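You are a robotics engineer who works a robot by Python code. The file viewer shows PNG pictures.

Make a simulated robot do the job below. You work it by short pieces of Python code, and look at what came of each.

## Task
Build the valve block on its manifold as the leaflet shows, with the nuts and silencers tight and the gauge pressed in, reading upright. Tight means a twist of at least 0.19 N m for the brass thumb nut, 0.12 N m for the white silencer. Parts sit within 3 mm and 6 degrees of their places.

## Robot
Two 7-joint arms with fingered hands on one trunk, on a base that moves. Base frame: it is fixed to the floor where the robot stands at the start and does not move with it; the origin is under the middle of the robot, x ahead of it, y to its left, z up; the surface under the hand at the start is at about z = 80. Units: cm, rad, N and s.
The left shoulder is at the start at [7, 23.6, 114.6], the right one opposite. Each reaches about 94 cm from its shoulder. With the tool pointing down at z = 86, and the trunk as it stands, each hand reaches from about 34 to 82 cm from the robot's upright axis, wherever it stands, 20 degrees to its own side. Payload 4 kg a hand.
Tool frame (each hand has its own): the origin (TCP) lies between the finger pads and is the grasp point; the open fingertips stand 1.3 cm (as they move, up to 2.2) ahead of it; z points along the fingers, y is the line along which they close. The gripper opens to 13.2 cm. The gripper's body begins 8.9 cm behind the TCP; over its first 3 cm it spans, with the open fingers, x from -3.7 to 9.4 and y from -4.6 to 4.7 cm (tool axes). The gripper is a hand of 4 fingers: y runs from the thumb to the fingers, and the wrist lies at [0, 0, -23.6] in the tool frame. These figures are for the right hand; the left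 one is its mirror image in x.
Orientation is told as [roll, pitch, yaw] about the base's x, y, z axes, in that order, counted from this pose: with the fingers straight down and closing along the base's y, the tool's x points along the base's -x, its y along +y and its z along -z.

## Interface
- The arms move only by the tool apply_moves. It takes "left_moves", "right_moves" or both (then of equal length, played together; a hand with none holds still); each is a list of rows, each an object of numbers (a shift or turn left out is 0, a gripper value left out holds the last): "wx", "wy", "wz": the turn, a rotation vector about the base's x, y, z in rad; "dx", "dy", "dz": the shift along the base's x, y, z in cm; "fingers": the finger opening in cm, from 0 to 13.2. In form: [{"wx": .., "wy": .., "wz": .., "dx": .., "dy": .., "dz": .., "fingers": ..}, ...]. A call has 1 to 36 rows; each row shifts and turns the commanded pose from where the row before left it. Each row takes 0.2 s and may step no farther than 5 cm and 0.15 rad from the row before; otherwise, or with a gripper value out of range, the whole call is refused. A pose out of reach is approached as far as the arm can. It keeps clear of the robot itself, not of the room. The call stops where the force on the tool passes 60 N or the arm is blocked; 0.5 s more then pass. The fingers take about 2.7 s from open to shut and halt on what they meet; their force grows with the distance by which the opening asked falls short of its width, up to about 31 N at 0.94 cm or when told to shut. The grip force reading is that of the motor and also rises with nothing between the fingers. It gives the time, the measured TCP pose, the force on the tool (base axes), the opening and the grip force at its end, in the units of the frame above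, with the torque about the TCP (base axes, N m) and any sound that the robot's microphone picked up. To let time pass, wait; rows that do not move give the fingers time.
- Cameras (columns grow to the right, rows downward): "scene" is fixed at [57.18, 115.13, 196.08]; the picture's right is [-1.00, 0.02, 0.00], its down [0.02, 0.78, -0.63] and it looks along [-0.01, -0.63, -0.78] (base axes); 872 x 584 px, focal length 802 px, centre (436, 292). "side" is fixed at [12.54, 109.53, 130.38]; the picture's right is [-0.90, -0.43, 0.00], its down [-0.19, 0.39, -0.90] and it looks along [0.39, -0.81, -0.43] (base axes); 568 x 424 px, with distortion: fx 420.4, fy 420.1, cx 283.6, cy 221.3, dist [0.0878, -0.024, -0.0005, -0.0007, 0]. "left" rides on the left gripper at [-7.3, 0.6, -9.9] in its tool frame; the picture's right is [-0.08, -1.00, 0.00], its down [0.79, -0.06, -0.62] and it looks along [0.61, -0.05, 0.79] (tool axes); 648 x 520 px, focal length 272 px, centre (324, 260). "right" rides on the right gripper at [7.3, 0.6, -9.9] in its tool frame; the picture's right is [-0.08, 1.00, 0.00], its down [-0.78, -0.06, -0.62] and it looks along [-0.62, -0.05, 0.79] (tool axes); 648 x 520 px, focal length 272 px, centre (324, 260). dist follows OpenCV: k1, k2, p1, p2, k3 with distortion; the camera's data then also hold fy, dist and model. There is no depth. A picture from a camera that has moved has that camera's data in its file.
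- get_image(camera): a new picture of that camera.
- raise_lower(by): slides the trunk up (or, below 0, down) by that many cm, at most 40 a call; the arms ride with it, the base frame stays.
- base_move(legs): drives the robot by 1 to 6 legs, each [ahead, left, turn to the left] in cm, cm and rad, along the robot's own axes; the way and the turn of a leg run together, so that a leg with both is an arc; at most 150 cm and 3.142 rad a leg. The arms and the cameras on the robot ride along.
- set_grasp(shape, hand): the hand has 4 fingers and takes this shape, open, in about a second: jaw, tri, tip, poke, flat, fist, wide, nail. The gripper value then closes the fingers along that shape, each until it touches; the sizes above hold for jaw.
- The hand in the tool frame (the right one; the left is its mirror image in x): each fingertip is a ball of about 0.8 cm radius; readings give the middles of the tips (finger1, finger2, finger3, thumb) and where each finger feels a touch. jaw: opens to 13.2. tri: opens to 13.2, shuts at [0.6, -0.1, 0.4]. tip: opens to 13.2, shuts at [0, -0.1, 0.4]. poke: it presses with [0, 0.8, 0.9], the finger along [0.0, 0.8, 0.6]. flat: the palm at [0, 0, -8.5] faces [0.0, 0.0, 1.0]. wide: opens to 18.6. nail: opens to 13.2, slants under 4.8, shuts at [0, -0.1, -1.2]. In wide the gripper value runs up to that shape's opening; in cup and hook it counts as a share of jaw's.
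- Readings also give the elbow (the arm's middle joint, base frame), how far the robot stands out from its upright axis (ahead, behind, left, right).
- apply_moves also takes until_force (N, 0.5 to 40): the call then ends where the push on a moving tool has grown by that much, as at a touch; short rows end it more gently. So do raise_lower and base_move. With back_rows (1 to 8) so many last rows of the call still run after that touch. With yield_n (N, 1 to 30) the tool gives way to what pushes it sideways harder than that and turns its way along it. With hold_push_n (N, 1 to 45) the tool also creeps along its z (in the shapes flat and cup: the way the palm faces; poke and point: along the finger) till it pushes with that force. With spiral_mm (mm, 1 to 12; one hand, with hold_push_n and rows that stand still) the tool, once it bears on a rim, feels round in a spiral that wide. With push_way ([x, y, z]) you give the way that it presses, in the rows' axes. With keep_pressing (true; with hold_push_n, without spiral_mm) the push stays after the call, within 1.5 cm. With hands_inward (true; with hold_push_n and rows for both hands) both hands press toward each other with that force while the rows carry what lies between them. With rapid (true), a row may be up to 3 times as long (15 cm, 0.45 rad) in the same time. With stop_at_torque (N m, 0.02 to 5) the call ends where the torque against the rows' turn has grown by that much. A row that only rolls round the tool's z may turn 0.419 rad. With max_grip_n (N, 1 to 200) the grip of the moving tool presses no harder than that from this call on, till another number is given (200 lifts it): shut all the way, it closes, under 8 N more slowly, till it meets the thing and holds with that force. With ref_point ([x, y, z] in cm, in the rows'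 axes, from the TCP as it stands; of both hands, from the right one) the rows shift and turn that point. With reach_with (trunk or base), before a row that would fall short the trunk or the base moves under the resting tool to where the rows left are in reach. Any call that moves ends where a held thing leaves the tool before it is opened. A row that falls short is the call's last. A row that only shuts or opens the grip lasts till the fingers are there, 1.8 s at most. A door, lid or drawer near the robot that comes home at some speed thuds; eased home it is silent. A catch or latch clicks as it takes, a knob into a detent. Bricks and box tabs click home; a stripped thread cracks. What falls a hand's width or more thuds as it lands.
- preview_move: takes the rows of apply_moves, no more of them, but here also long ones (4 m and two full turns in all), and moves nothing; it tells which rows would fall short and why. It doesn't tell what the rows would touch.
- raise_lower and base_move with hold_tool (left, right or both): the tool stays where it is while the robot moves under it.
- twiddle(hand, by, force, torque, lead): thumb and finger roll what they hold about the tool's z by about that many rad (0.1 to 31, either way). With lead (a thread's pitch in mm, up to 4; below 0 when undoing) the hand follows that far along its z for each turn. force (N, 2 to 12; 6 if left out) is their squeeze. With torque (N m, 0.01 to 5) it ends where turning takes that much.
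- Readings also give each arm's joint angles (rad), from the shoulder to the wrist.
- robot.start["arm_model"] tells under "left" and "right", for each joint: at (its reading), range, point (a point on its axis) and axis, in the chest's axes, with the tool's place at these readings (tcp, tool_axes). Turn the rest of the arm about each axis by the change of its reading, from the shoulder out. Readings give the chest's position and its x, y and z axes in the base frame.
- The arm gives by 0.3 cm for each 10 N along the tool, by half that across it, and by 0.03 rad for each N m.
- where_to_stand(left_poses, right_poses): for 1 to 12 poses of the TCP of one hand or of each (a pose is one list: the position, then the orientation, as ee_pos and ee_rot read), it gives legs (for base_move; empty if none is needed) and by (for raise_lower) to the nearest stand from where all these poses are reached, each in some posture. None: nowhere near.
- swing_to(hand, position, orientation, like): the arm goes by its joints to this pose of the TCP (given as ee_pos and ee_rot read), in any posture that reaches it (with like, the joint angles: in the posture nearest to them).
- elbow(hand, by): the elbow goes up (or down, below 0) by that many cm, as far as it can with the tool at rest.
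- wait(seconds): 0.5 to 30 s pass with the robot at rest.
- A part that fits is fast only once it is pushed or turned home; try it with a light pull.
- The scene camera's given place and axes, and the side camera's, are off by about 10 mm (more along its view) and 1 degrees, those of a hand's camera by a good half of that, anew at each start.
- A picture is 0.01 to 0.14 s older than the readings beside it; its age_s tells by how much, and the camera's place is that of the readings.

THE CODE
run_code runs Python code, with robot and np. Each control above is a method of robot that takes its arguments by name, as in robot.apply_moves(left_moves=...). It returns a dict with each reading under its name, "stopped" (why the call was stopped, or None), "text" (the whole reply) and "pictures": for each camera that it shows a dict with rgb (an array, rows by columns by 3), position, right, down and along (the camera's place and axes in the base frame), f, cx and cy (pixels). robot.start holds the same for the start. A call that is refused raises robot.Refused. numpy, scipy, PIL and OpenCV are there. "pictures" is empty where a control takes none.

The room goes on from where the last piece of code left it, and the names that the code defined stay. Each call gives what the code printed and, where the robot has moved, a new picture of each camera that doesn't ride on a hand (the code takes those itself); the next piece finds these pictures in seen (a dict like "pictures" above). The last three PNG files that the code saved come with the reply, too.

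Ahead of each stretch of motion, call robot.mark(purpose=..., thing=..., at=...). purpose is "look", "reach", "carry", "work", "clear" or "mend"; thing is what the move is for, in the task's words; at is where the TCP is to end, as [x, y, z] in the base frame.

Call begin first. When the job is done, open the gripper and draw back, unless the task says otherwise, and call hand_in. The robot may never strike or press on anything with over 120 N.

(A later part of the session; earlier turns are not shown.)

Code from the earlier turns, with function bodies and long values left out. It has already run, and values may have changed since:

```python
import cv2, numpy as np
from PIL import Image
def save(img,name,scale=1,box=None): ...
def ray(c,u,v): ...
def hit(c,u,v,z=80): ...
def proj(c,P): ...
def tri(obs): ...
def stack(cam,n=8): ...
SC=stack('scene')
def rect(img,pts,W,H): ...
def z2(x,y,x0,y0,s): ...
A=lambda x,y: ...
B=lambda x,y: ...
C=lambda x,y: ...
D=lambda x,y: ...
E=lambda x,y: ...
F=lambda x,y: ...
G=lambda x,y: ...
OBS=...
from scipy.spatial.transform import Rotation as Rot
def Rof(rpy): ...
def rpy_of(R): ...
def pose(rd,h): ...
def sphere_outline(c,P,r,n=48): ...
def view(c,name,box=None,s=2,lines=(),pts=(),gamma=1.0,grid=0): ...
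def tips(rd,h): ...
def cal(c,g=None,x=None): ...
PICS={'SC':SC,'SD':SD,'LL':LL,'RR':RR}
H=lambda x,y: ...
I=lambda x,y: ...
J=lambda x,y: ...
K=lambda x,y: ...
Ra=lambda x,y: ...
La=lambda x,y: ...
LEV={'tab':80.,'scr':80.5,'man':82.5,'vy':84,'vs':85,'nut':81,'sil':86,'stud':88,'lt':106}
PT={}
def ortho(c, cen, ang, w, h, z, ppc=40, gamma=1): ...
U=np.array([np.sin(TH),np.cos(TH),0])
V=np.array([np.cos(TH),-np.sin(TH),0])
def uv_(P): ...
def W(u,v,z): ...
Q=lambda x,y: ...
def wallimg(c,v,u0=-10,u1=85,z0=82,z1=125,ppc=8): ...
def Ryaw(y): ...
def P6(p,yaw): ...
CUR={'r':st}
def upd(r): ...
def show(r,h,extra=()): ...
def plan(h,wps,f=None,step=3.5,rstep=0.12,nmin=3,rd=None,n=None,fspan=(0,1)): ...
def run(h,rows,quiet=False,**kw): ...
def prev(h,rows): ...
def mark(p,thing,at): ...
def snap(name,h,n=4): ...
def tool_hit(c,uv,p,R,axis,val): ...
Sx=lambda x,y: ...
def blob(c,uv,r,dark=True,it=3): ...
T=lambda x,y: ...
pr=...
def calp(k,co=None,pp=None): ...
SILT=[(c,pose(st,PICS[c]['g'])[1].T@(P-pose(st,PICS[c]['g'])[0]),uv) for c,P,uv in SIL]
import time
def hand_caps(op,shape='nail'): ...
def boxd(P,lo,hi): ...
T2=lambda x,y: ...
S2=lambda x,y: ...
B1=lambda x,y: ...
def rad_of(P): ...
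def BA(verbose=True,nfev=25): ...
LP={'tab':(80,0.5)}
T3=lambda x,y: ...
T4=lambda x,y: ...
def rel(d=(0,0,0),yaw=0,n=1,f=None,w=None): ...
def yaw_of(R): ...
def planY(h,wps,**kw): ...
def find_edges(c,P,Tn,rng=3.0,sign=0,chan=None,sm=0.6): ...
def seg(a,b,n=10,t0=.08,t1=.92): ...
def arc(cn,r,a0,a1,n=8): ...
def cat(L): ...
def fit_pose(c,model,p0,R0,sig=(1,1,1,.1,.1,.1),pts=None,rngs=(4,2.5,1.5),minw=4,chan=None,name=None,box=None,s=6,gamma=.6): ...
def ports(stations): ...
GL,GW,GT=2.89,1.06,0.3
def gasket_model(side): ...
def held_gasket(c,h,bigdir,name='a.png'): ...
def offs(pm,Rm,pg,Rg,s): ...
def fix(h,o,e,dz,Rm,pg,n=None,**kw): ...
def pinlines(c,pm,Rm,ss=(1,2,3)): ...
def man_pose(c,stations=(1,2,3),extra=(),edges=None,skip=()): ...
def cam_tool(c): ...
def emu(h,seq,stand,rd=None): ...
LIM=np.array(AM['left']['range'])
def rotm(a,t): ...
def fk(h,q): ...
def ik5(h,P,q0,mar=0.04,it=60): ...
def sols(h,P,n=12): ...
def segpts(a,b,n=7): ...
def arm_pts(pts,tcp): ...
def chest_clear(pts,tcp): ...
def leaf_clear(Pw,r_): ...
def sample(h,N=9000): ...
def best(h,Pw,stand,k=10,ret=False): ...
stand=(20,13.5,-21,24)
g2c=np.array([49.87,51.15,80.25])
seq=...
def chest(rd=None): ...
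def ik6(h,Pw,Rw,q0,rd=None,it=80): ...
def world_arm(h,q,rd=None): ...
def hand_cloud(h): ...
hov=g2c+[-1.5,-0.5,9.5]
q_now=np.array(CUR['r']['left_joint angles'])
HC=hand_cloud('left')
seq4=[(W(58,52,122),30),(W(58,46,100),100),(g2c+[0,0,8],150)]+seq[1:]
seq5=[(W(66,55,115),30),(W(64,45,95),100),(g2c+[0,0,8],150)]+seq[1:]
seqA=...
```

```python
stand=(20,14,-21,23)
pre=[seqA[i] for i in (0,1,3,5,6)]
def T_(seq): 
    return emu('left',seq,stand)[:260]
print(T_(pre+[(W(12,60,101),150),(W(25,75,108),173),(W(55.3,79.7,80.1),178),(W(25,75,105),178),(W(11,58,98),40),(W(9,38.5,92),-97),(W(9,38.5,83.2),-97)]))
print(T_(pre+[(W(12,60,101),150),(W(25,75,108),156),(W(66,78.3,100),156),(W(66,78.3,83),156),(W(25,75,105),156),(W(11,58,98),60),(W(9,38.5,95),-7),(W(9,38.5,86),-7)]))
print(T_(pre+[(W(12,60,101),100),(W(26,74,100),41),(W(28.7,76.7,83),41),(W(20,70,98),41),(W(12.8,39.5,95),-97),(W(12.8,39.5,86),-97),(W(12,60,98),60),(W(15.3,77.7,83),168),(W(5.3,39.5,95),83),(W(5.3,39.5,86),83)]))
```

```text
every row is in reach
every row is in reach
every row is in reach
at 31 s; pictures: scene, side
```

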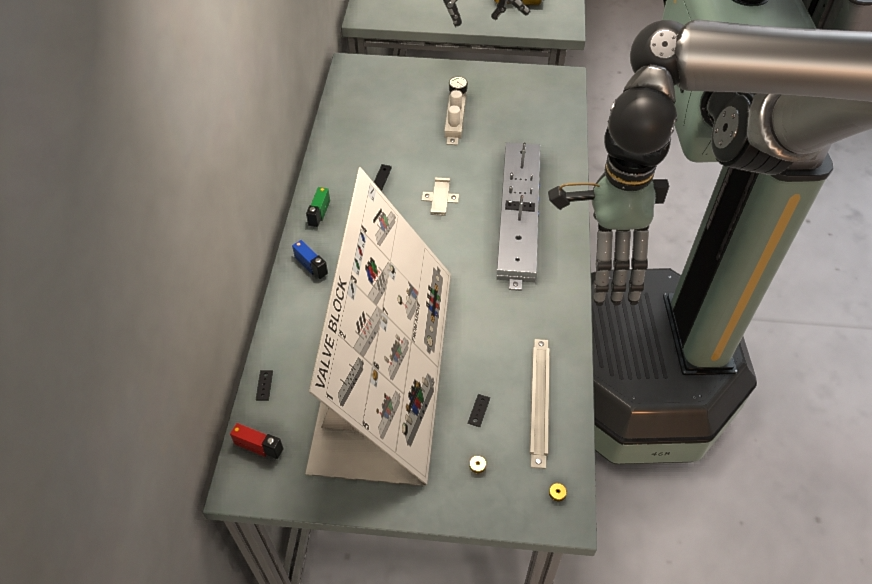

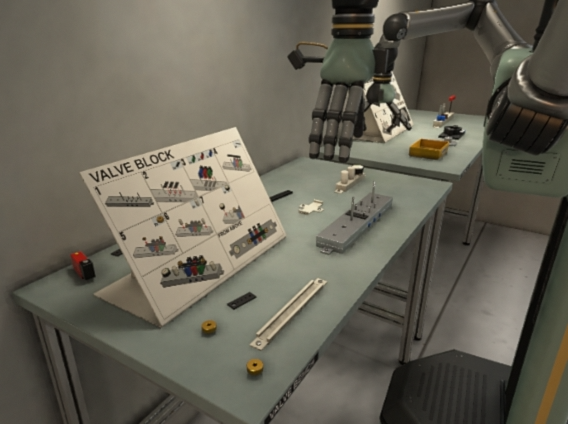

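```python
mark('reach','gasket',g2c)
r=upd(robot.raise_lower(by=23)); show(r,'left')
th=np.radians(-21); Dw=W(20,14,0)[:2]; c_,s_=np.cos(-th/2),np.sin(-th/2)
al=np.array([[c_,-s_],[s_,c_]])@Dw/(np.sin(th/2)/(th/2)); print(Dw,al)
r=upd(robot.base_move(legs=[[float(al[0]),float(al[1]),float(th)]])); print(r['text'])
c=snap('L2','left',1); view(c,'a.png',None,2,[],[proj(c,PT[k]) for k in ['nutA','nutB','g2c','ch_screw1','ch_screw2','man_screw','gaugehole','silhole1','leaf_br','leaf_bl']])
c=snap('R12','right',1); view(c,'b.png',None,2,[],[proj(c,PT[k]) for k in ['gaugec','sil1top','sil2top','rack_screw','cr_screw_near','cr_screw_far','silhole2','gaugehole','silhole1']])
```

```text
stopped: None t 34.7 | ee_pos=[33.2, 45.12, 135.53] ee_rot=[-0.001, 0.002, -0.001] wrist_force=[0.1, 0.3, -0.2] ft_torque=[0.01, 0.0, -0.05] opening=13.19 gripper_force=0.0 joint angles=[0.271, 2.498, -0.037, 2.039, -1.358, 0.927, -2.721] elbow=[2.62, 44.73, 165.29]
[16.25 18.22] [12.73 20.99]
t: 37.1
left_ee_pos: [63.0, 48.09, 135.62]
left_ee_rot: [-0.002, 0.003, -0.358]
left_wrist_force: [-0.8, 0.6, -0.3]
left_ft_torque: [-0.04, -0.03, 0.0]
left_opening: 13.19
left_gripper_force: 0.1
left_shape: jaw
left_fingertips: [[-2.19, 7.4, 0.48], [-0.02, 7.34, 0.53], [2.28, 7.38, 0.48], [-0.02, -7.57, 0.42]]
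left_joint angles: [0.272, 2.499, -0.037, 2.037, -1.358, 0.929, -2.723]
left_elbow: [34.2, 58.54, 165.07]
right_ee_pos: [47.84, -30.41, 119.98]
right_ee_rot: [-0.003, 0.004, 1.475]
right_wrist_force: [0.1, 0.2, 0.1]
right_ft_torque: [-0.02, 0.02, 0.0]
right_opening: 6.59
right_gripper_force: 0.0
right_shape: nail
right_fingertips: [[2.27, 10.33, -1.18], [-0.06, 4.1, 0.08], [-2.27, 10.29, -1.19], [0.02, -4.3, 0.06]]
right_joint angles: [2.505, 0.934, -2.36, 2.011, -1.372, 0.454, -0.92]
right_elbow: [19.34, -37.03, 154.29]
trunk travel left (down, up): [-85.5, 8.5]
robot x, y, heading: [16.36, 17.09, -0.362]
stands out: [54.4, 28.8, 53.5, 58.4]
chest position: [16.39, 17.52, 137.46]
chest axes: [[0.9367, -0.3501, -0.0032], [0.3501, 0.9367, -0.001], [0.0033, -0.0002, 1.0]]
at 37 s; pictures: scene, side, a.png, b.png
```

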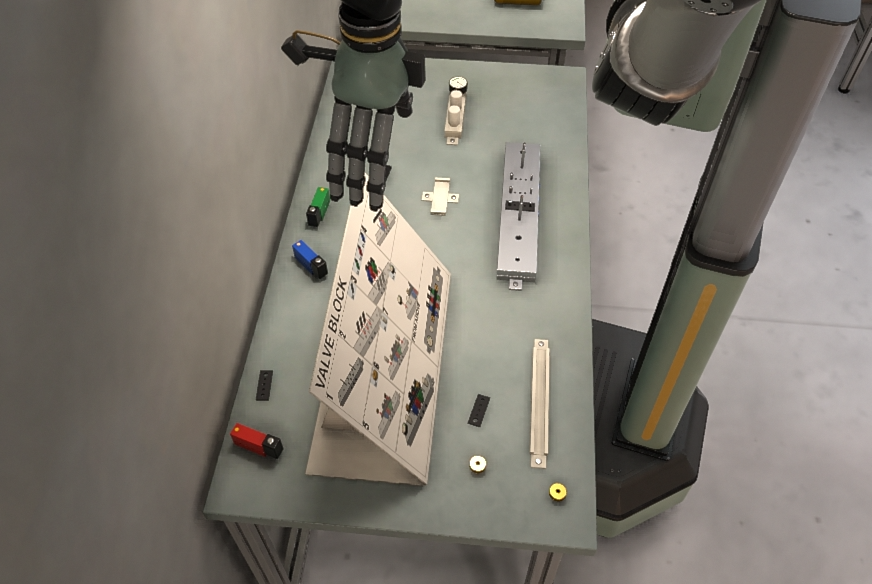

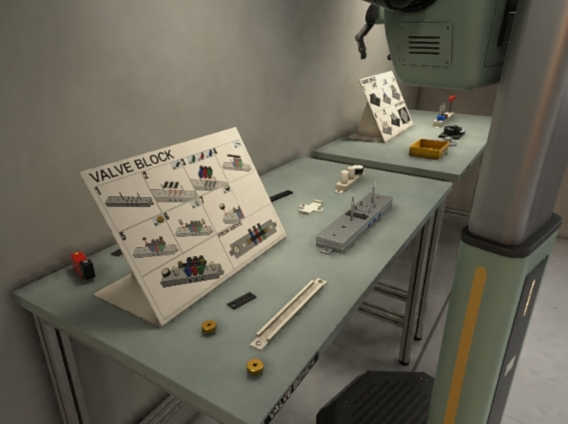

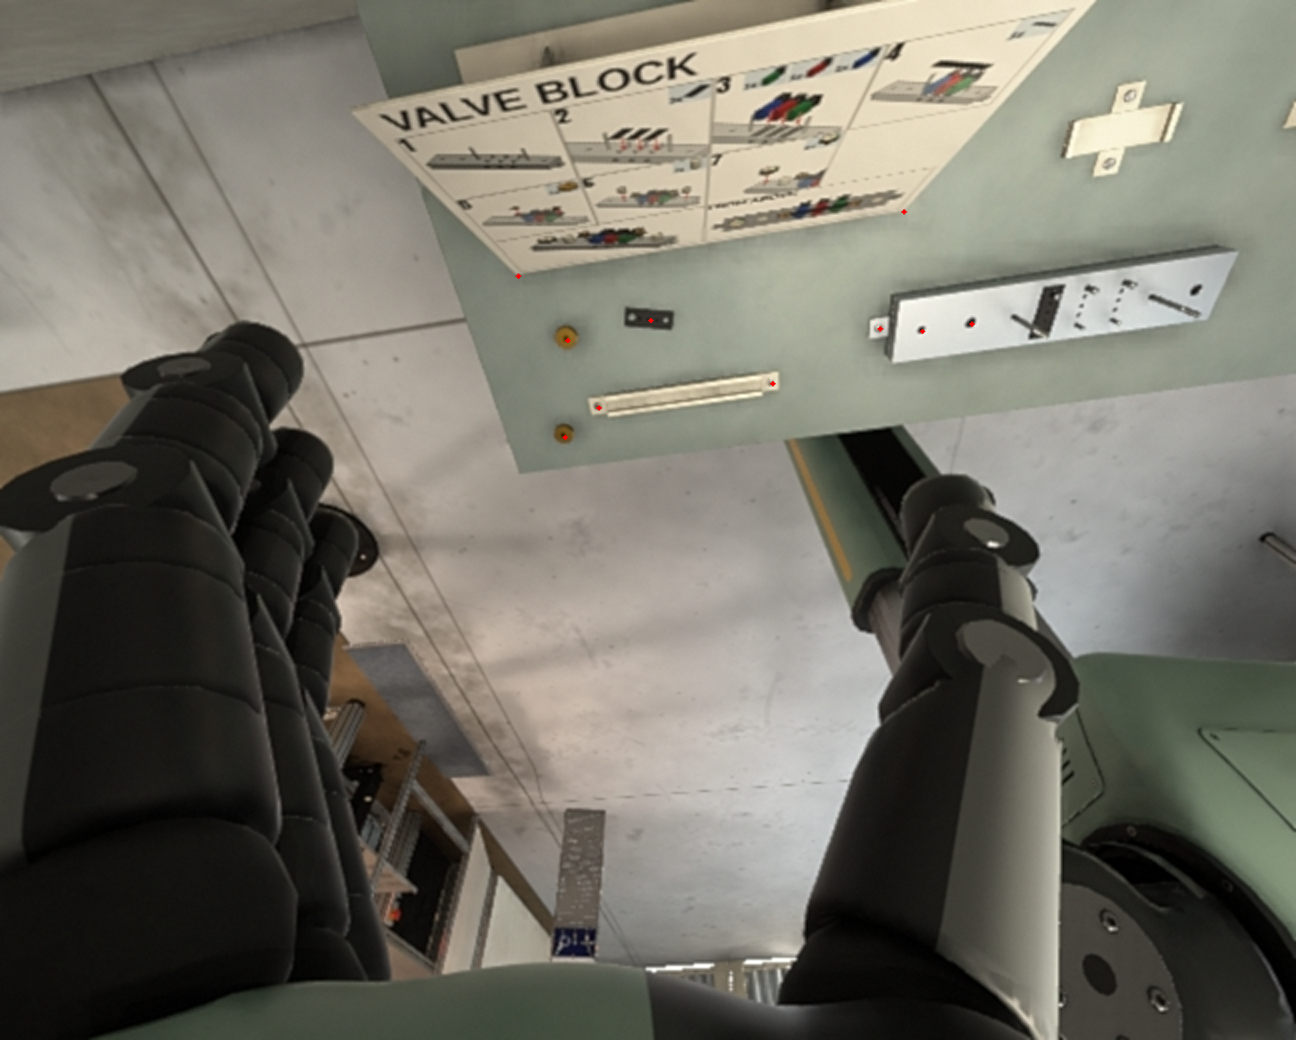

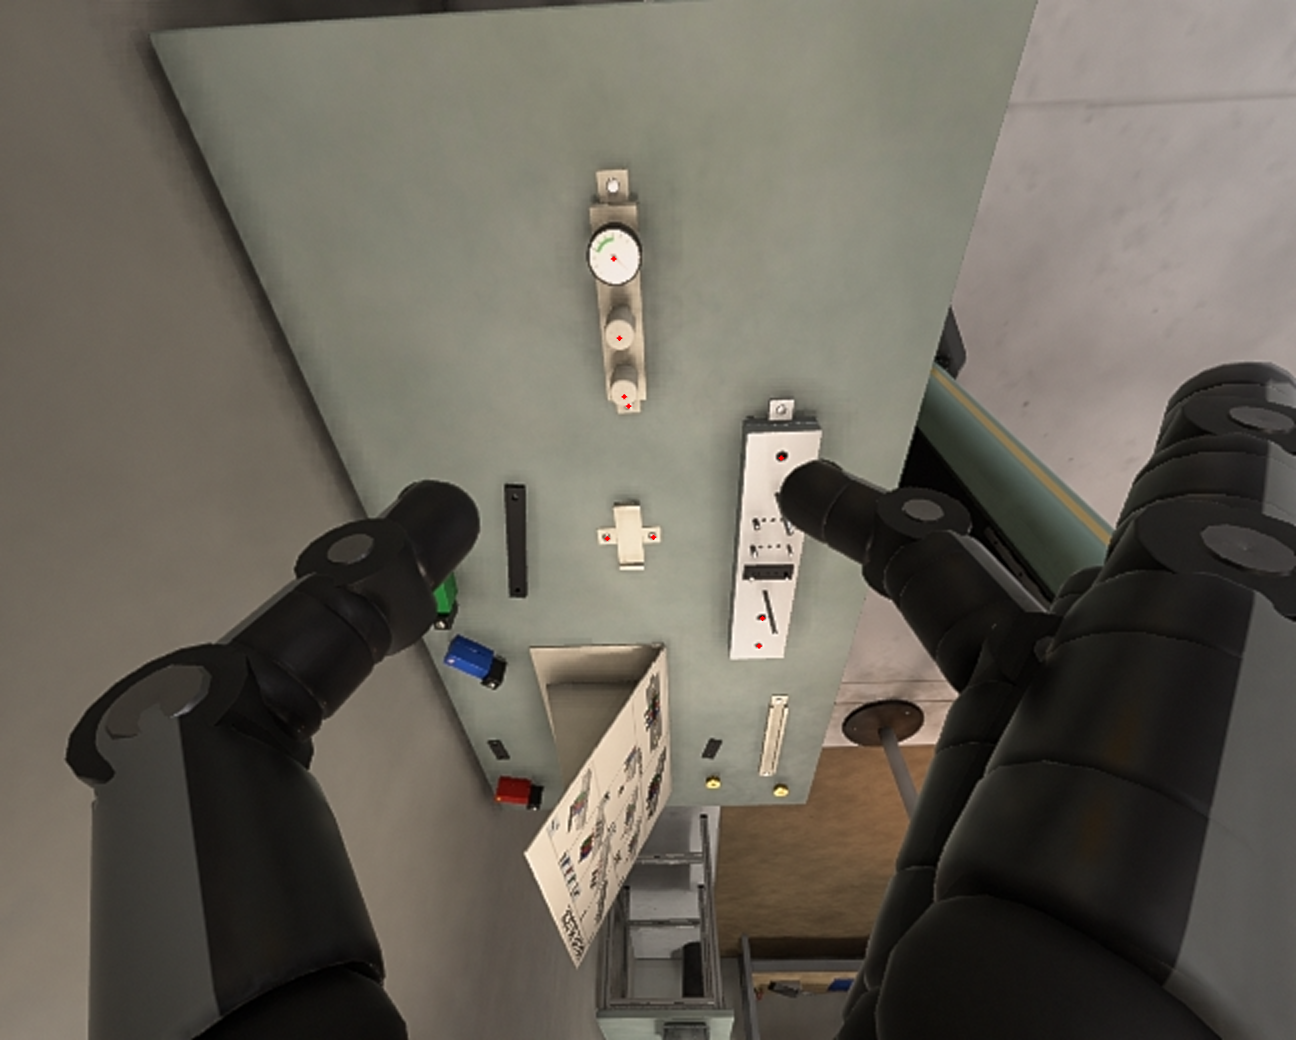

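```python
l2=cal(PICS['L2']); r12=cal(PICS['R12']); r1=calp('R1'); sc=cal(SC)
print('wall foot',[uv_(hit(l2,*G(*q),0)) for q in [(2,93),(180,55),(355,17)]])
print('prop foot R12',uv_(hit(r12,*G(547,683),80.2)),uv_(hit(r12,*G(630,683),80.2)),'R1',uv_(hit(r1,*z2(333,472,210,300,6),80.2)),uv_(hit(r1,*z2(510,400,210,300,6),80.2)))
print('prop L2',uv_(hit(l2,*G(548,48),80.2)),uv_(hit(l2,*G(832,3),80.2)),'SC',uv_(hit(sc,*D(558,1338),80.2)),uv_(hit(sc,*D(770,1380),80.2)))
def hitu(c,uv,u):
    d=ray(c,*uv); return c['position']+d*(u-c['position']@U)/(d@U)
print('prop edge',[uv_(hitu(r12,G(*q),36.7)) for q in [(547,683),(555,740),(563,788)]],[uv_(hitu(r1,z2(*q,210,300,6),36.7)) for q in [(333,472),(350,765)]])
view(l2,'a.png',(0,0,460,70),3.4,gamma=.8)
view(r12,'b.png',(230,300,350,490),8,gamma=.8)
view(r12,'c.png',(280,75,340,215),10,gamma=1.2)
```

```text
wall foot [array([188.47,  86.85,   0.  ]), array([147.2 ,  86.51,   0.  ]), array([109.16,  86.29,   0.  ])]
prop foot R12 [36.67 68.8  80.2 ] [37.28 56.41 80.2 ] R1 [36.91 68.87 80.2 ] [36.94 62.01 80.2 ]
prop L2 [62.2  69.08 80.2 ] [36.91 68.1  80.2 ] SC [62.28 69.04 80.2 ] [63.15 61.93 80.2 ]
prop edge [array([36.7 , 68.81, 80.18]), array([36.7 , 66.35, 89.37]), array([36.7 , 64.43, 95.93])] [array([36.7 , 68.64, 80.36]), array([36.7 , 66.17, 88.84])]
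at 37 s; pictures: a.png, b.png, c.png
```

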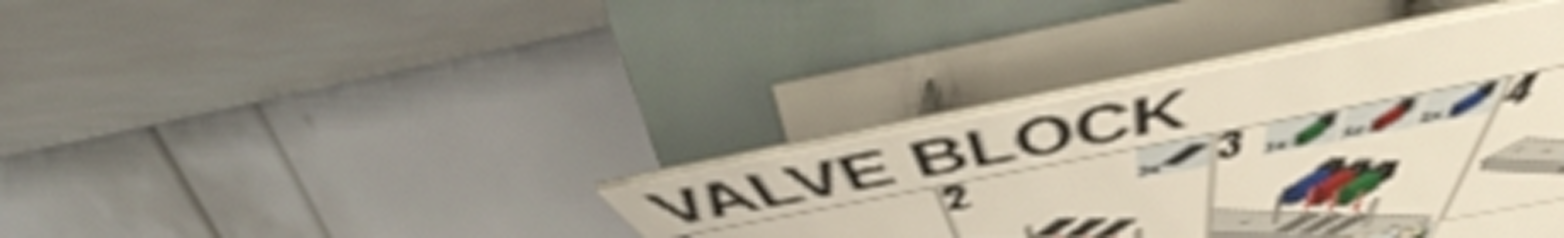

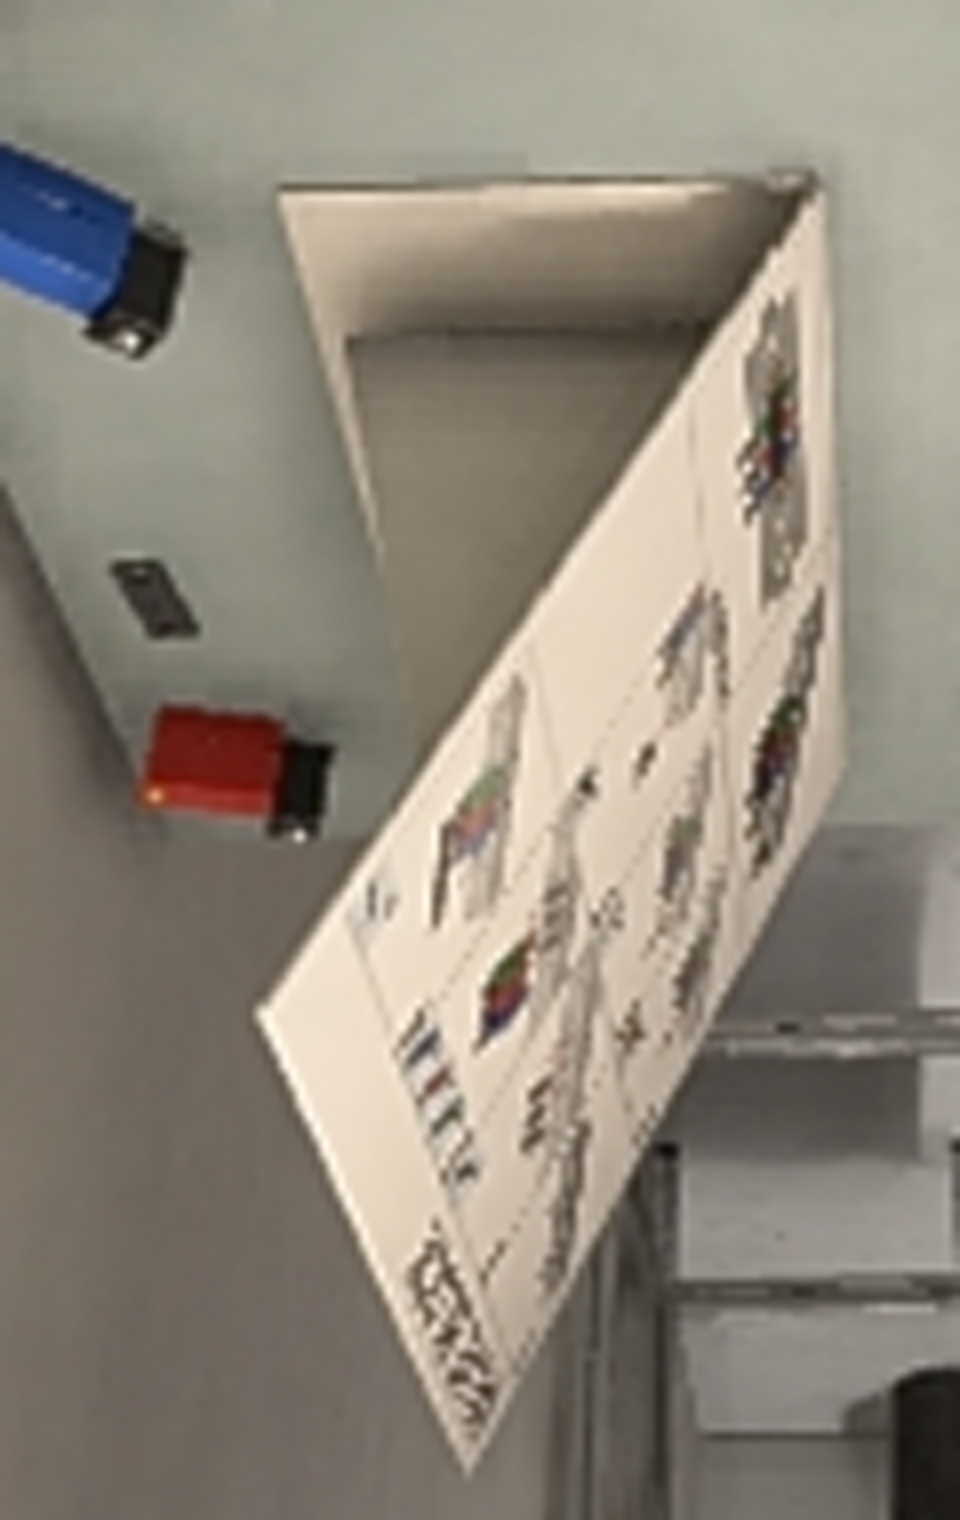

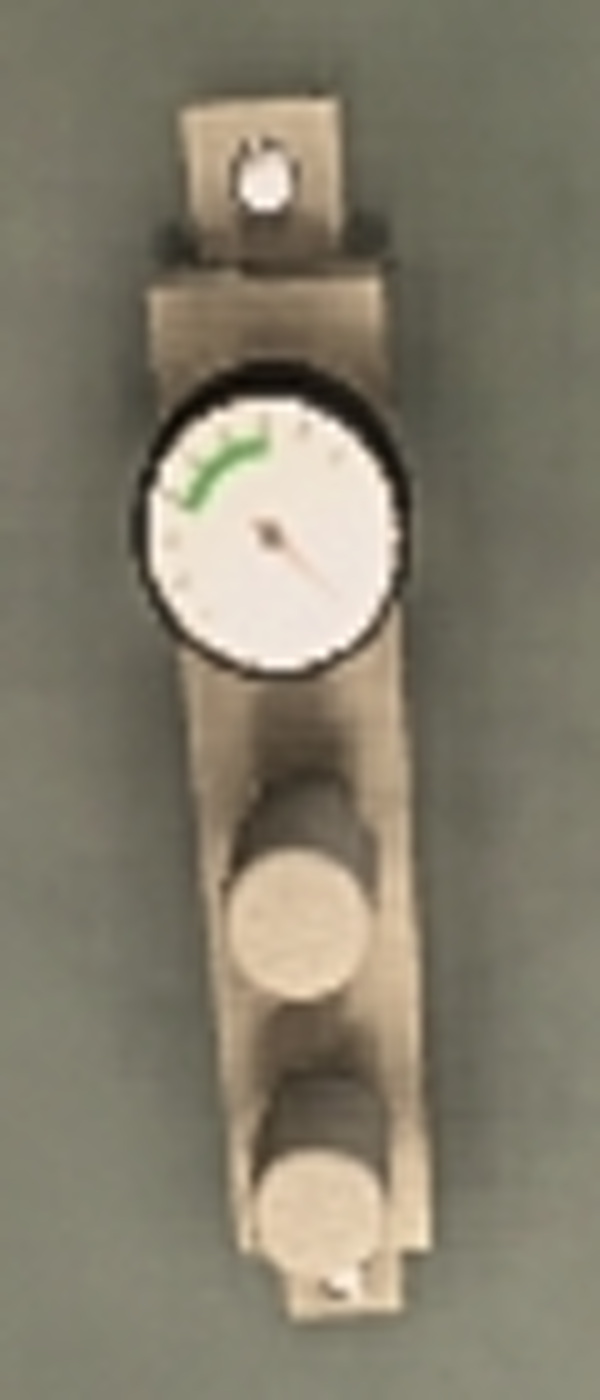

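```python
PROPS=np.array([W(u,v,z) for u in(36.8,62.3) for z in np.linspace(80,101,12) for v in np.linspace(50.7+(z-80)*0.564,69.1-(z-80)*0.28,6)])
LEAF=np.vstack([np.array([W(u,50.7+14.9*t,80+26.4*t) for u in np.linspace(28.3,70.4,43) for t in np.linspace(0,1,28)]),PROPS])
STUDS=np.array([W(u,38.5,z) for u in(16.2,1.88) for z in np.linspace(83,89.2,14)])
def cloud(h,op=6.0,shape='nail'):
    s=1 if h=='right' else -1
    if shape=='nail' and op<=6.7: Pp,rad=hand_caps(min(op,5.6)); Pp,rad=Pp[::2],rad[::2]
    else:
        Pp=[];rad=[]; y=op/2+.85; ym=4.2+(op-2)*0.2
        ch=[[(0,sg*y,.5),(0,sg*(y+(0 if shape!='nail' else .8)),-1.6),(0,sg*(ym+(0 if shape!='nail' else 1.)),-4.4),(0,sg*2.6,-9.5)] for sg in(1,-1)]
        ch+=[[(x,y,.5),(x,y,-1.6),(x,ym,-4.4),(x,2.6,-9.5)] if shape=='jaw' else [(x,10.36,-1.3),(x,8.95,-3.3),(x,6.7,-5.65),(x,2.6,-9.5)] for x in(2.3,-2.3)]
        for c_ in ch:
            for a,b,rr_ in zip(c_[:-1],c_[1:],(.92,1.05,1.15)):
                Pp+=list(segpts(np.array(a,float),np.array(b,float),5)); rad+=[rr_]*5
    ex=[((7.9*s,.6,-10.6),1.9),((5.5*s,.6,-11),1.2),((-3.6*s,-1,-10),1.3),((0,0,-12.6),4.6),((0,0,-17),3.8),((0,0,-23.6),4.2)]
    return np.vstack([Pp,[e[0] for e in ex]]),np.r_[rad,[e[1] for e in ex]]
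def check(h,rows,op=6.0,shape='nail',extra=None):
    p,R=pose(CUR['r'],h); C_,rad=cloud(h,op,shape); out={'leaf':(99,0),'wall':(99,0),'stud':(99,0),'man':(99,0)}
    if extra is not None: out['extra']=(99,0)
    for i,rw in enumerate(rows):
        for _ in range(2):
            p=p+np.array([rw.get(k,0) for k in('dx','dy','dz')])/2; R=Rot.from_rotvec(np.array([rw.get(k,0) for k in('wx','wy','wz')])/2).as_matrix()@R
            Pw=p+C_@R.T
            d={'leaf':leaf_clear(Pw,rad),'wall':(85.8-Pw@V-rad).min(),'stud':(np.linalg.norm(Pw[:,None]-STUDS[None],axis=2).min(1)-rad-.3).min(),'man':(boxd(Pw,(-6,34.9,70),(29,42.1,83))-rad).min()}
            if extra is not None: d['extra']=min((boxd(Pw,lo,hi)-rad).min() for lo,hi in extra)
            for k in d:
                if d[k]<out[k][0]: out[k]=(round(float(d[k]),1),i+1)
    print('clear',out); return out
def armcheck(h):
    p,R,pts=world_arm(h,np.array(CUR['r'][h+'_joint angles'])); A_,r_=arm_pts(pts,p); print('arm: leaf',round(leaf_clear(A_[:13],r_[:13]),1),'wall',round((85.8-A_@V-r_)[:13].min(),1),'elbow',uv_(pts[3]),'j5',uv_(pts[4]))
def planU(h,wps,**kw):
    """as planY, yaws unwrapped: splits turns over 150 degrees"""
    p0,R0=pose(CUR['r'],h); y0=yaw_of(R0); y0+=360*round((YAW[h]-y0)/360); out=[];pp,yy=p0,y0
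    for P,y in wps:
        y=yy if y is None else y; P=np.array(P,float); n=int(abs(y-yy)//150)+1
        for k in range(1,n+1): out.append((pp+(P-pp)*k/n,Rot.from_rotvec([0,0,np.radians(yy+(y-yy)*k/n-y0)]).as_matrix()@R0))
        pp,yy=P,y
    return plan(h,out,**kw)
YAW={'left':-20.5,'right':84.5}
_run=run
def run(h,rows,**kw):
    r=_run(h,rows,**kw); y=yaw_of(pose(r,h)[1]); est=YAW[h]+np.degrees(sum(w.get('wz',0) for w in rows)); YAW[h]=y+360*round((est-y)/360); return r
rows=planU('left',[(W(60,52,118),40),(W(59,46,99),120),(g2c+[0,0,6.5],159.7)],f=5.3,rstep=0.135)
check('left',rows); t=prev('left',rows)
if 'every row' in t:
    mark('reach','gasket',g2c)
    upd(robot.set_grasp(shape='nail',hand='left'))
    r=run('left',rows); print(r['left_fingertips']); armcheck('left')
    time.sleep(1.0)
    c=snap('L3','left',1); view(c,'a.png',None,2,[],[proj(c,PT[k]) for k in ['nutA','nutB','g2c','ch_screw1','ch_screw2','leaf_br','leaf_bl']],gamma=.8)
```

```text
clear {'leaf': (8.1, 26), 'wall': (19.2, 1), 'stud': (29.3, 26), 'man': (17.3, 26)}
26 rows: every row is in reach
left fingertips at the last pose, as now bent (base frame): [[44.9, 45.0, 86.3], [47.1, 44.2, 86.3], [49.2, 43.4, 86.3], [52.3, 58.3, 86.4]]
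stopped: None t 44.5 | ee_pos=[49.48, 51.02, 87.05] ee_rot=[0.002, -0.003, 2.784] wrist_force=[-0.4, 0.9, -0.3] ft_torque=[-0.01, -0.02, -0.01] opening=5.22 gripper_force=0.1 joint angles=[0.38, 1.707, -1.374, 2.255, -0.644, -0.438, 0.346] elbow=[42.88, 69.69, 139.51]
  > left joints allow a turn about the tool's z of: [3.316, -2.618]
[[-2.28, 10.31, -1.22], [-0.04, 3.35, -0.71], [2.31, 10.36, -1.17], [0.01, -3.61, -1.03]]
arm: leaf 17.7 wall 36.5 elbow [ 74.1   34.38 139.47] j5 [ 59.25  44.78 117.88]
at 44 s; pictures: scene, side, a.png
```

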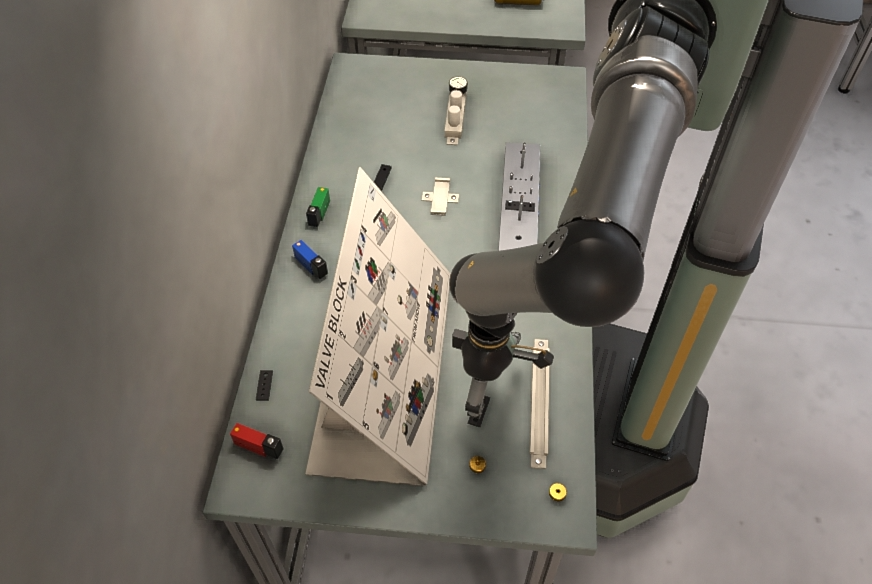

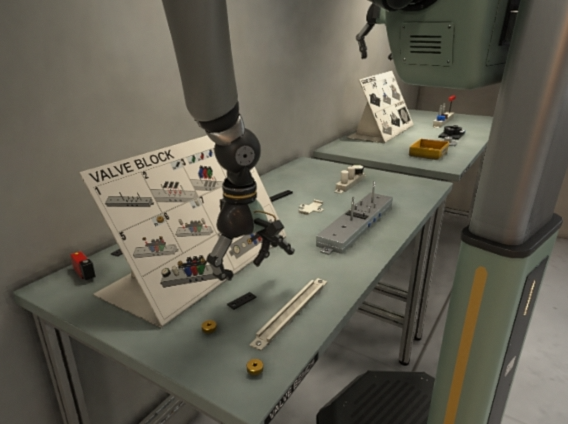

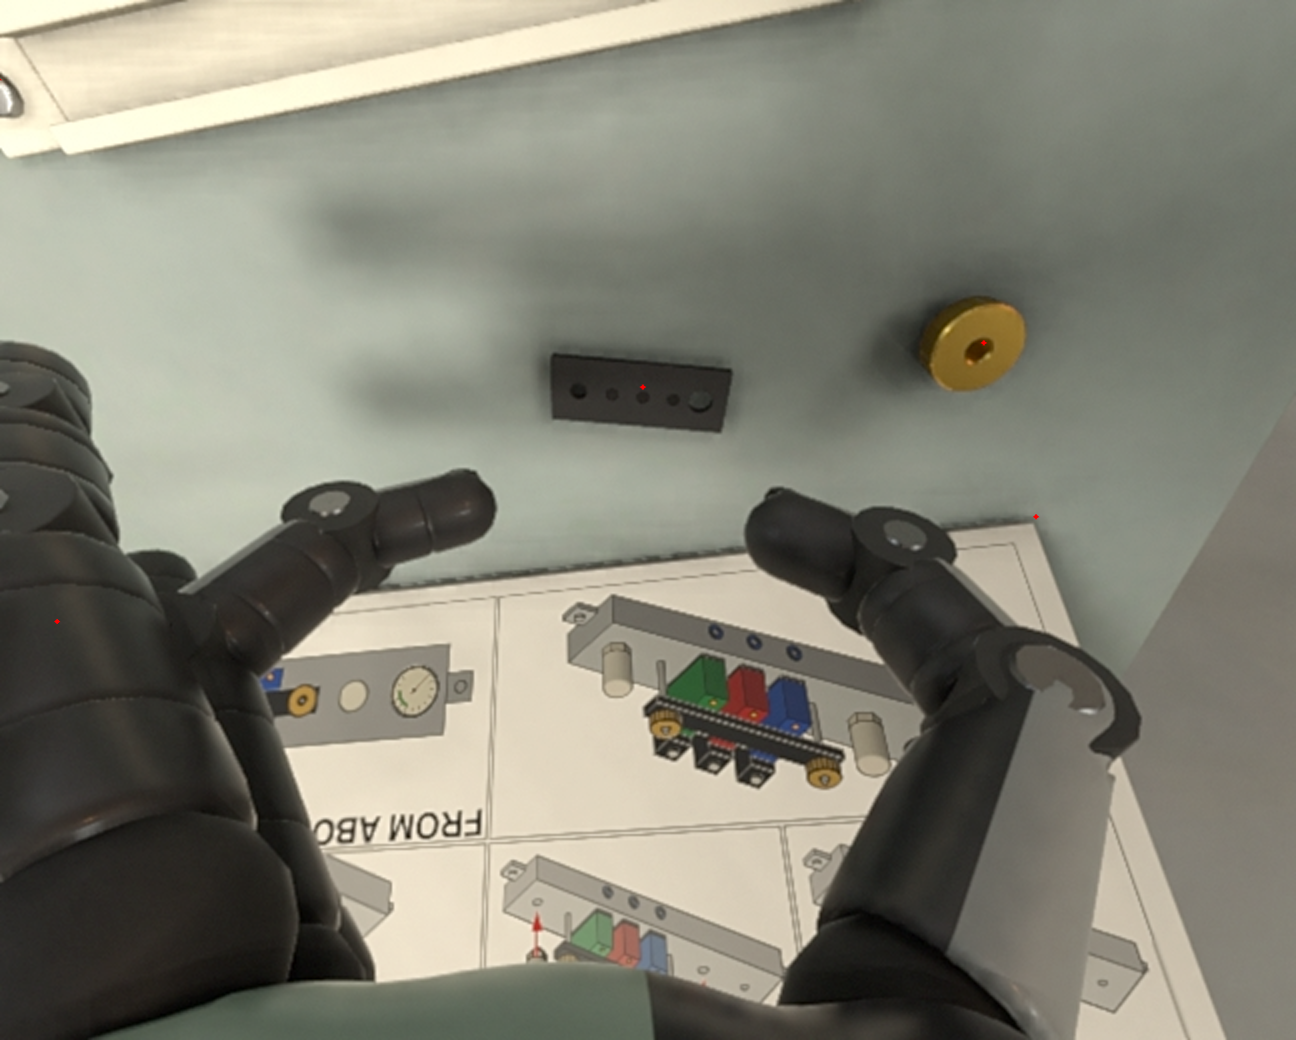

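```python
def leaf_img(c,u0,u1,s0,s1,ppc=60):
    b0,b1,t0_=PT['leaf_bl'],PT['leaf_br'],PT['leaf_tl']; ex=(b1-b0)/np.linalg.norm(b1-b0); ey=t0_-b0; ey-=ex*(ey@ex); ey/=np.linalg.norm(ey)
    X,Y=np.meshgrid(np.arange(u0,u1,1/ppc),np.arange(s1,s0,-1/ppc)); P=b0+X[...,None]*ex+Y[...,None]*ey; uv=proj(c,P).astype(np.float32)
    return cv2.remap(c['rgb'],uv[...,0],uv[...,1],cv2.INTER_CUBIC)
l3=cal(PICS['L3'])
Image.fromarray(leaf_img(l3,3,32,0,13,52)).save('a.png')
p,R=cam_tool('L3'); ft=np.array(PICS['L3']['rd']['left_fingertips'])
view(l3,'b.png',(190,135,530,305),4.5,[sphere_outline(l3,p+R@ft[i],rad_of(ft[i])) for i in(1,3)],gamma=.6)
view(l2,'c.png',(260,130,620,240),4.3,gamma=.9)
```

```text
at 44 s; pictures: a.png, b.png, c.png
```

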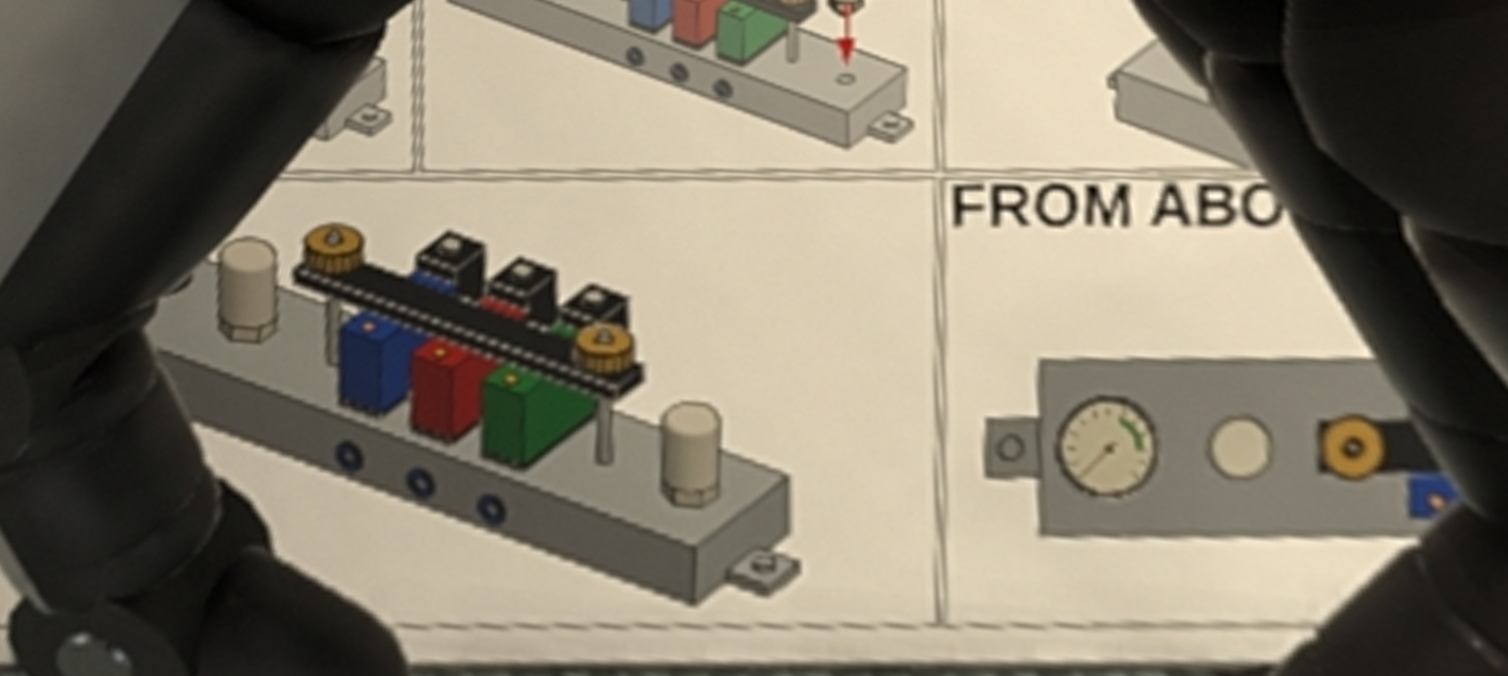

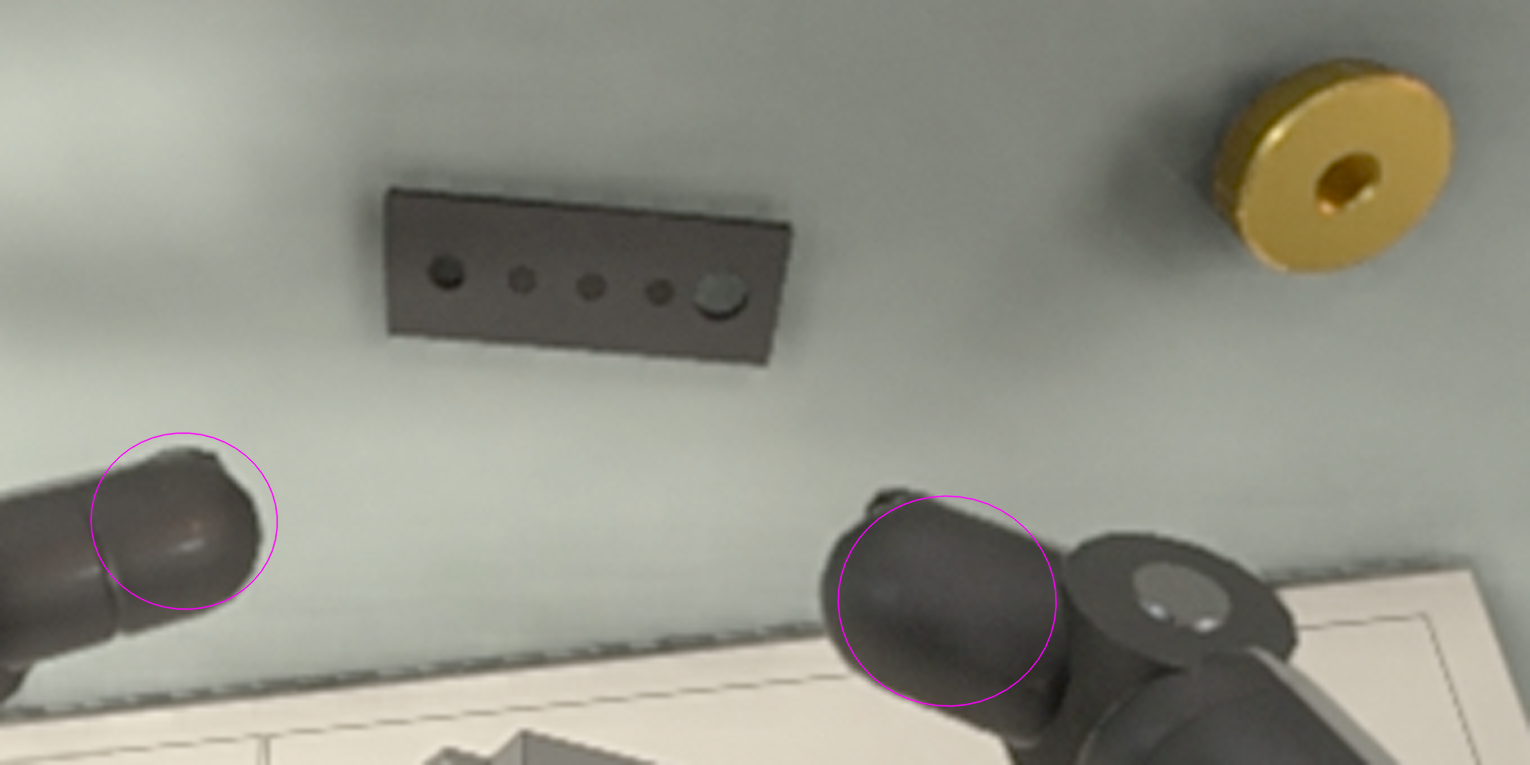

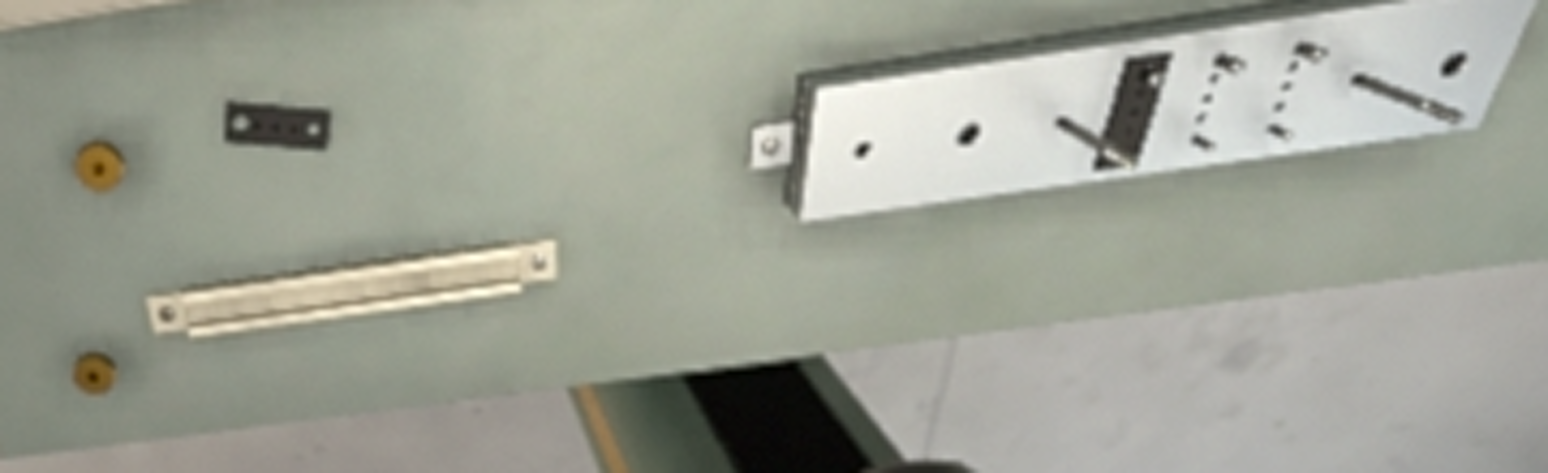

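```python
_pose=pose
src_note='BA uses the tool pose that goes with each picture'
for k,c_ in PICS.items():
    if c_['g'] in('left','right'):
        p_,R_=cam_tool(k); rd=dict(c_['rd']); rd[c_['g']+'_ee_pos']=p_; rd[c_['g']+'_ee_rot']=rpy_of(R_); c_['rd0']=c_['rd']; c_['rd']=rd
def snap(name,h,n=1):
    c=dict(robot.get_image(camera=h)['pictures'][h]); c['g']=h; PICS[name]=c; p_,R_=cam_tool(name); rd=dict(CUR['r']); rd[h+'_ee_pos']=p_; rd[h+'_ee_rot']=rpy_of(R_); c['rd']=rd; c['rd0']=CUR['r']; return cal(c)
T5=lambda x,y:z2(x,y,190,135,4.5); T6=lambda x,y:z2(x,y,260,130,4.3)
for q in [(260,535),(250,497),(250,575),(222,603)]: SILT.append(('L3',ft[1],T5(*q)))
for q in [(822,590),(835,545),(855,525),(835,640),(865,675)]: SILT.append(('L3',ft[3],T5(*q)))
OBS['g2c']['L3']=T5(591,286); OBS['g2c']['L2']=T6(279,127); OBS['nutA']['L3']=T5(1348,184); OBS['nutA']['L2']=T6(99,169); OBS['nutB']['L2']=T6(93,377)
OBS['leaf_bl']['L3']=T5(1470,570); OBS['g2c'].pop('SD'); OBS['g2c']['SC']=B(294,451)
for k,q in {'ch_screw2':(167,314),'ch_screw1':(539,262),'man_screw':(770,146),'gaugehole':(862,149),'silhole1':(968,133),'silhole2':(1453,65),'p2c':(1207,98),'p3c':(1285,87),'mancorner_far':(820,87),'mancorner_near':(803,221)}.items(): OBS[k]['L2']=T6(*q)
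T7=lambda x,y:z2(x,y,280,75,10)
OBS['gaugec']['R12']=T7(269,536); OBS['sil2top']['R12']=T7(298,924); OBS['sil1top']['R12']=T7(319,1214); OBS['silhole2']['R12']=blob(PICS['R12'],G(782,456),5)
for k in('R8','R9'):
    cc=cal(PICS[k])
    for nm in pr:
        if k=='R9' and nm[1]=='1': continue
        Pw=PT[nm]; OBS[nm][k]=blob(cc,proj(cc,Pw),0.36*cc['f']/((Pw-cc['position'])@cc['along']),it=6)
OBS['cr_screw_far']['R8']=G(78,263); OBS['cr_screw_near']['R8']=G(233,252); OBS['gaugehole']['R8']=blob(PICS['R8'],G(658,632),7)
LP['tab']=(80,0.2)
BA()
for k in list(pr)+['stud1top','stud2top','silhole1','silhole2','gaugehole','nutA','nutB','g2c','gaugec','sil1top','sil2top']: print(k,PT[k],uv_(PT[k]))
def lying_gasket(c,cen,ang,name='a.png',z=None):
    a=np.radians(ang); Rg=Rot.from_rotvec([0,0,a]).as_matrix(); p0=np.array([cen[0],cen[1],LEV['gk']+0.03 if z is None else z]); s=np.sign((c['position']-p0)@Rg[:,1])
    m=cat([seg((-GL,s*GW,-GT),(GL,s*GW,-GT),12),seg((-GL,-s*GW,0),(GL,-s*GW,0),12),seg((GL,-GW,0),(GL,GW,0),7,.15,.85),seg((-GL,-GW,0),(-GL,GW,0),7,.15,.85)])
    uv=proj(c,p0); pg,Rg,rms=fit_pose(c,m,p0,Rg,sig=(.6,.6,.1,.003,.003,.1),rngs=(8,4,2,1.5),name=name,box=(uv[0]-110,uv[1]-55,uv[0]+110,uv[1]+55),s=6)
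    ang=np.degrees(np.arctan2(Rg[1,0],Rg[0,0])); p,R=pose(c['rd'],c['g']); print('gasket',pg,round(ang,2),'rms',round(rms,2),'in tool',R.T@(pg-p)); return pg,ang
l3=cal(PICS['L3']); g2c,a2=lying_gasket(l3,PT['g2c'],69.7)
```

```text
cost 77.7
scene [-1.06 -0.81 -1.7 ] [-1.63 -0.15  0.33]
side [-0.65  0.44  0.31] [0.33 0.36 0.26]
left [0.65 0.24 0.23] [ 0.56 -0.2  -0.53]
right [ 0.4  -0.2   0.45] [-0.26  0.32 -0.09]
{'tab': 79.99, 'scr': 80.39, 'man': 82.95, 'vy': 83.74, 'vs': 84.58, 'nut': 81.45, 'sil': 85.78, 'stud': 89.43, 'lt': 106.56, 'pin': 84.31, 'gk': 80.22}
big {('sil61', 'L3'): [-1.3]}
pp {'R9': [-0.1, -0.6, 0.0, -0.4, 0.1, 0.0], 'L2': [-0.1, -0.0, 0.0, -1.3, 1.5, 0.2], 'R12': [-0.0, 0.1, 0.0, 0.8, 0.2, 0.2], 'L3': [-0.2, -0.1, -0.1, -0.3, 0.5, 0.0]}
p3f [39.86  0.57 82.95] [ 5.25 39.51 82.95]
p3c [38.87  0.69 82.95] [ 5.26 38.51 82.95]
p3n [37.87  0.82 82.95] [ 5.26 37.52 82.95]
p2f [40.34  4.33 82.95] [ 9.04 39.55 82.95]
p2c [39.34  4.45 82.95] [ 9.05 38.55 82.95]
p2n [38.35  4.58 82.95] [ 9.05 37.55 82.95]
p1f [40.81  8.09 82.95] [12.83 39.58 82.95]
p1c [39.82  8.21 82.95] [12.84 38.58 82.95]
p1n [38.83  8.32 82.95] [12.83 37.58 82.95]
stud1top [40.16 11.62 89.45] [16.26 38.51 89.45]
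stud2top [38.36 -2.67 89.41] [ 1.85 38.41 89.41]
silhole1 [40.71 16.1  82.94] [20.77 38.54 82.94]
silhole2 [37.84 -7.2  82.95] [-2.7  38.42 82.95]
gaugehole [41.38 21.48 82.95] [26.19 38.57 82.95]
nutA [50.95 61.21 81.45] [66.78 43.4  81.45]
nutB [38.95 66.16 81.45] [70.27 30.9  81.45]
g2c [50.24 51.26 80.22] [56.81 43.87 80.22]
gaugec [ 50.33 -28.18  84.63] [-22.06  53.29  84.63]
sil1top [ 51.6  -17.71  85.78] [-11.52  53.32  85.78]
sil2top [ 50.97 -22.71  85.77] [-16.56  53.29  85.77]
gasket [50.11 51.22 80.5 ] 69.42 rms 0.67 in tool [ 0.59 -0.29  6.7 ]
at 44 s; pictures: a.png
```

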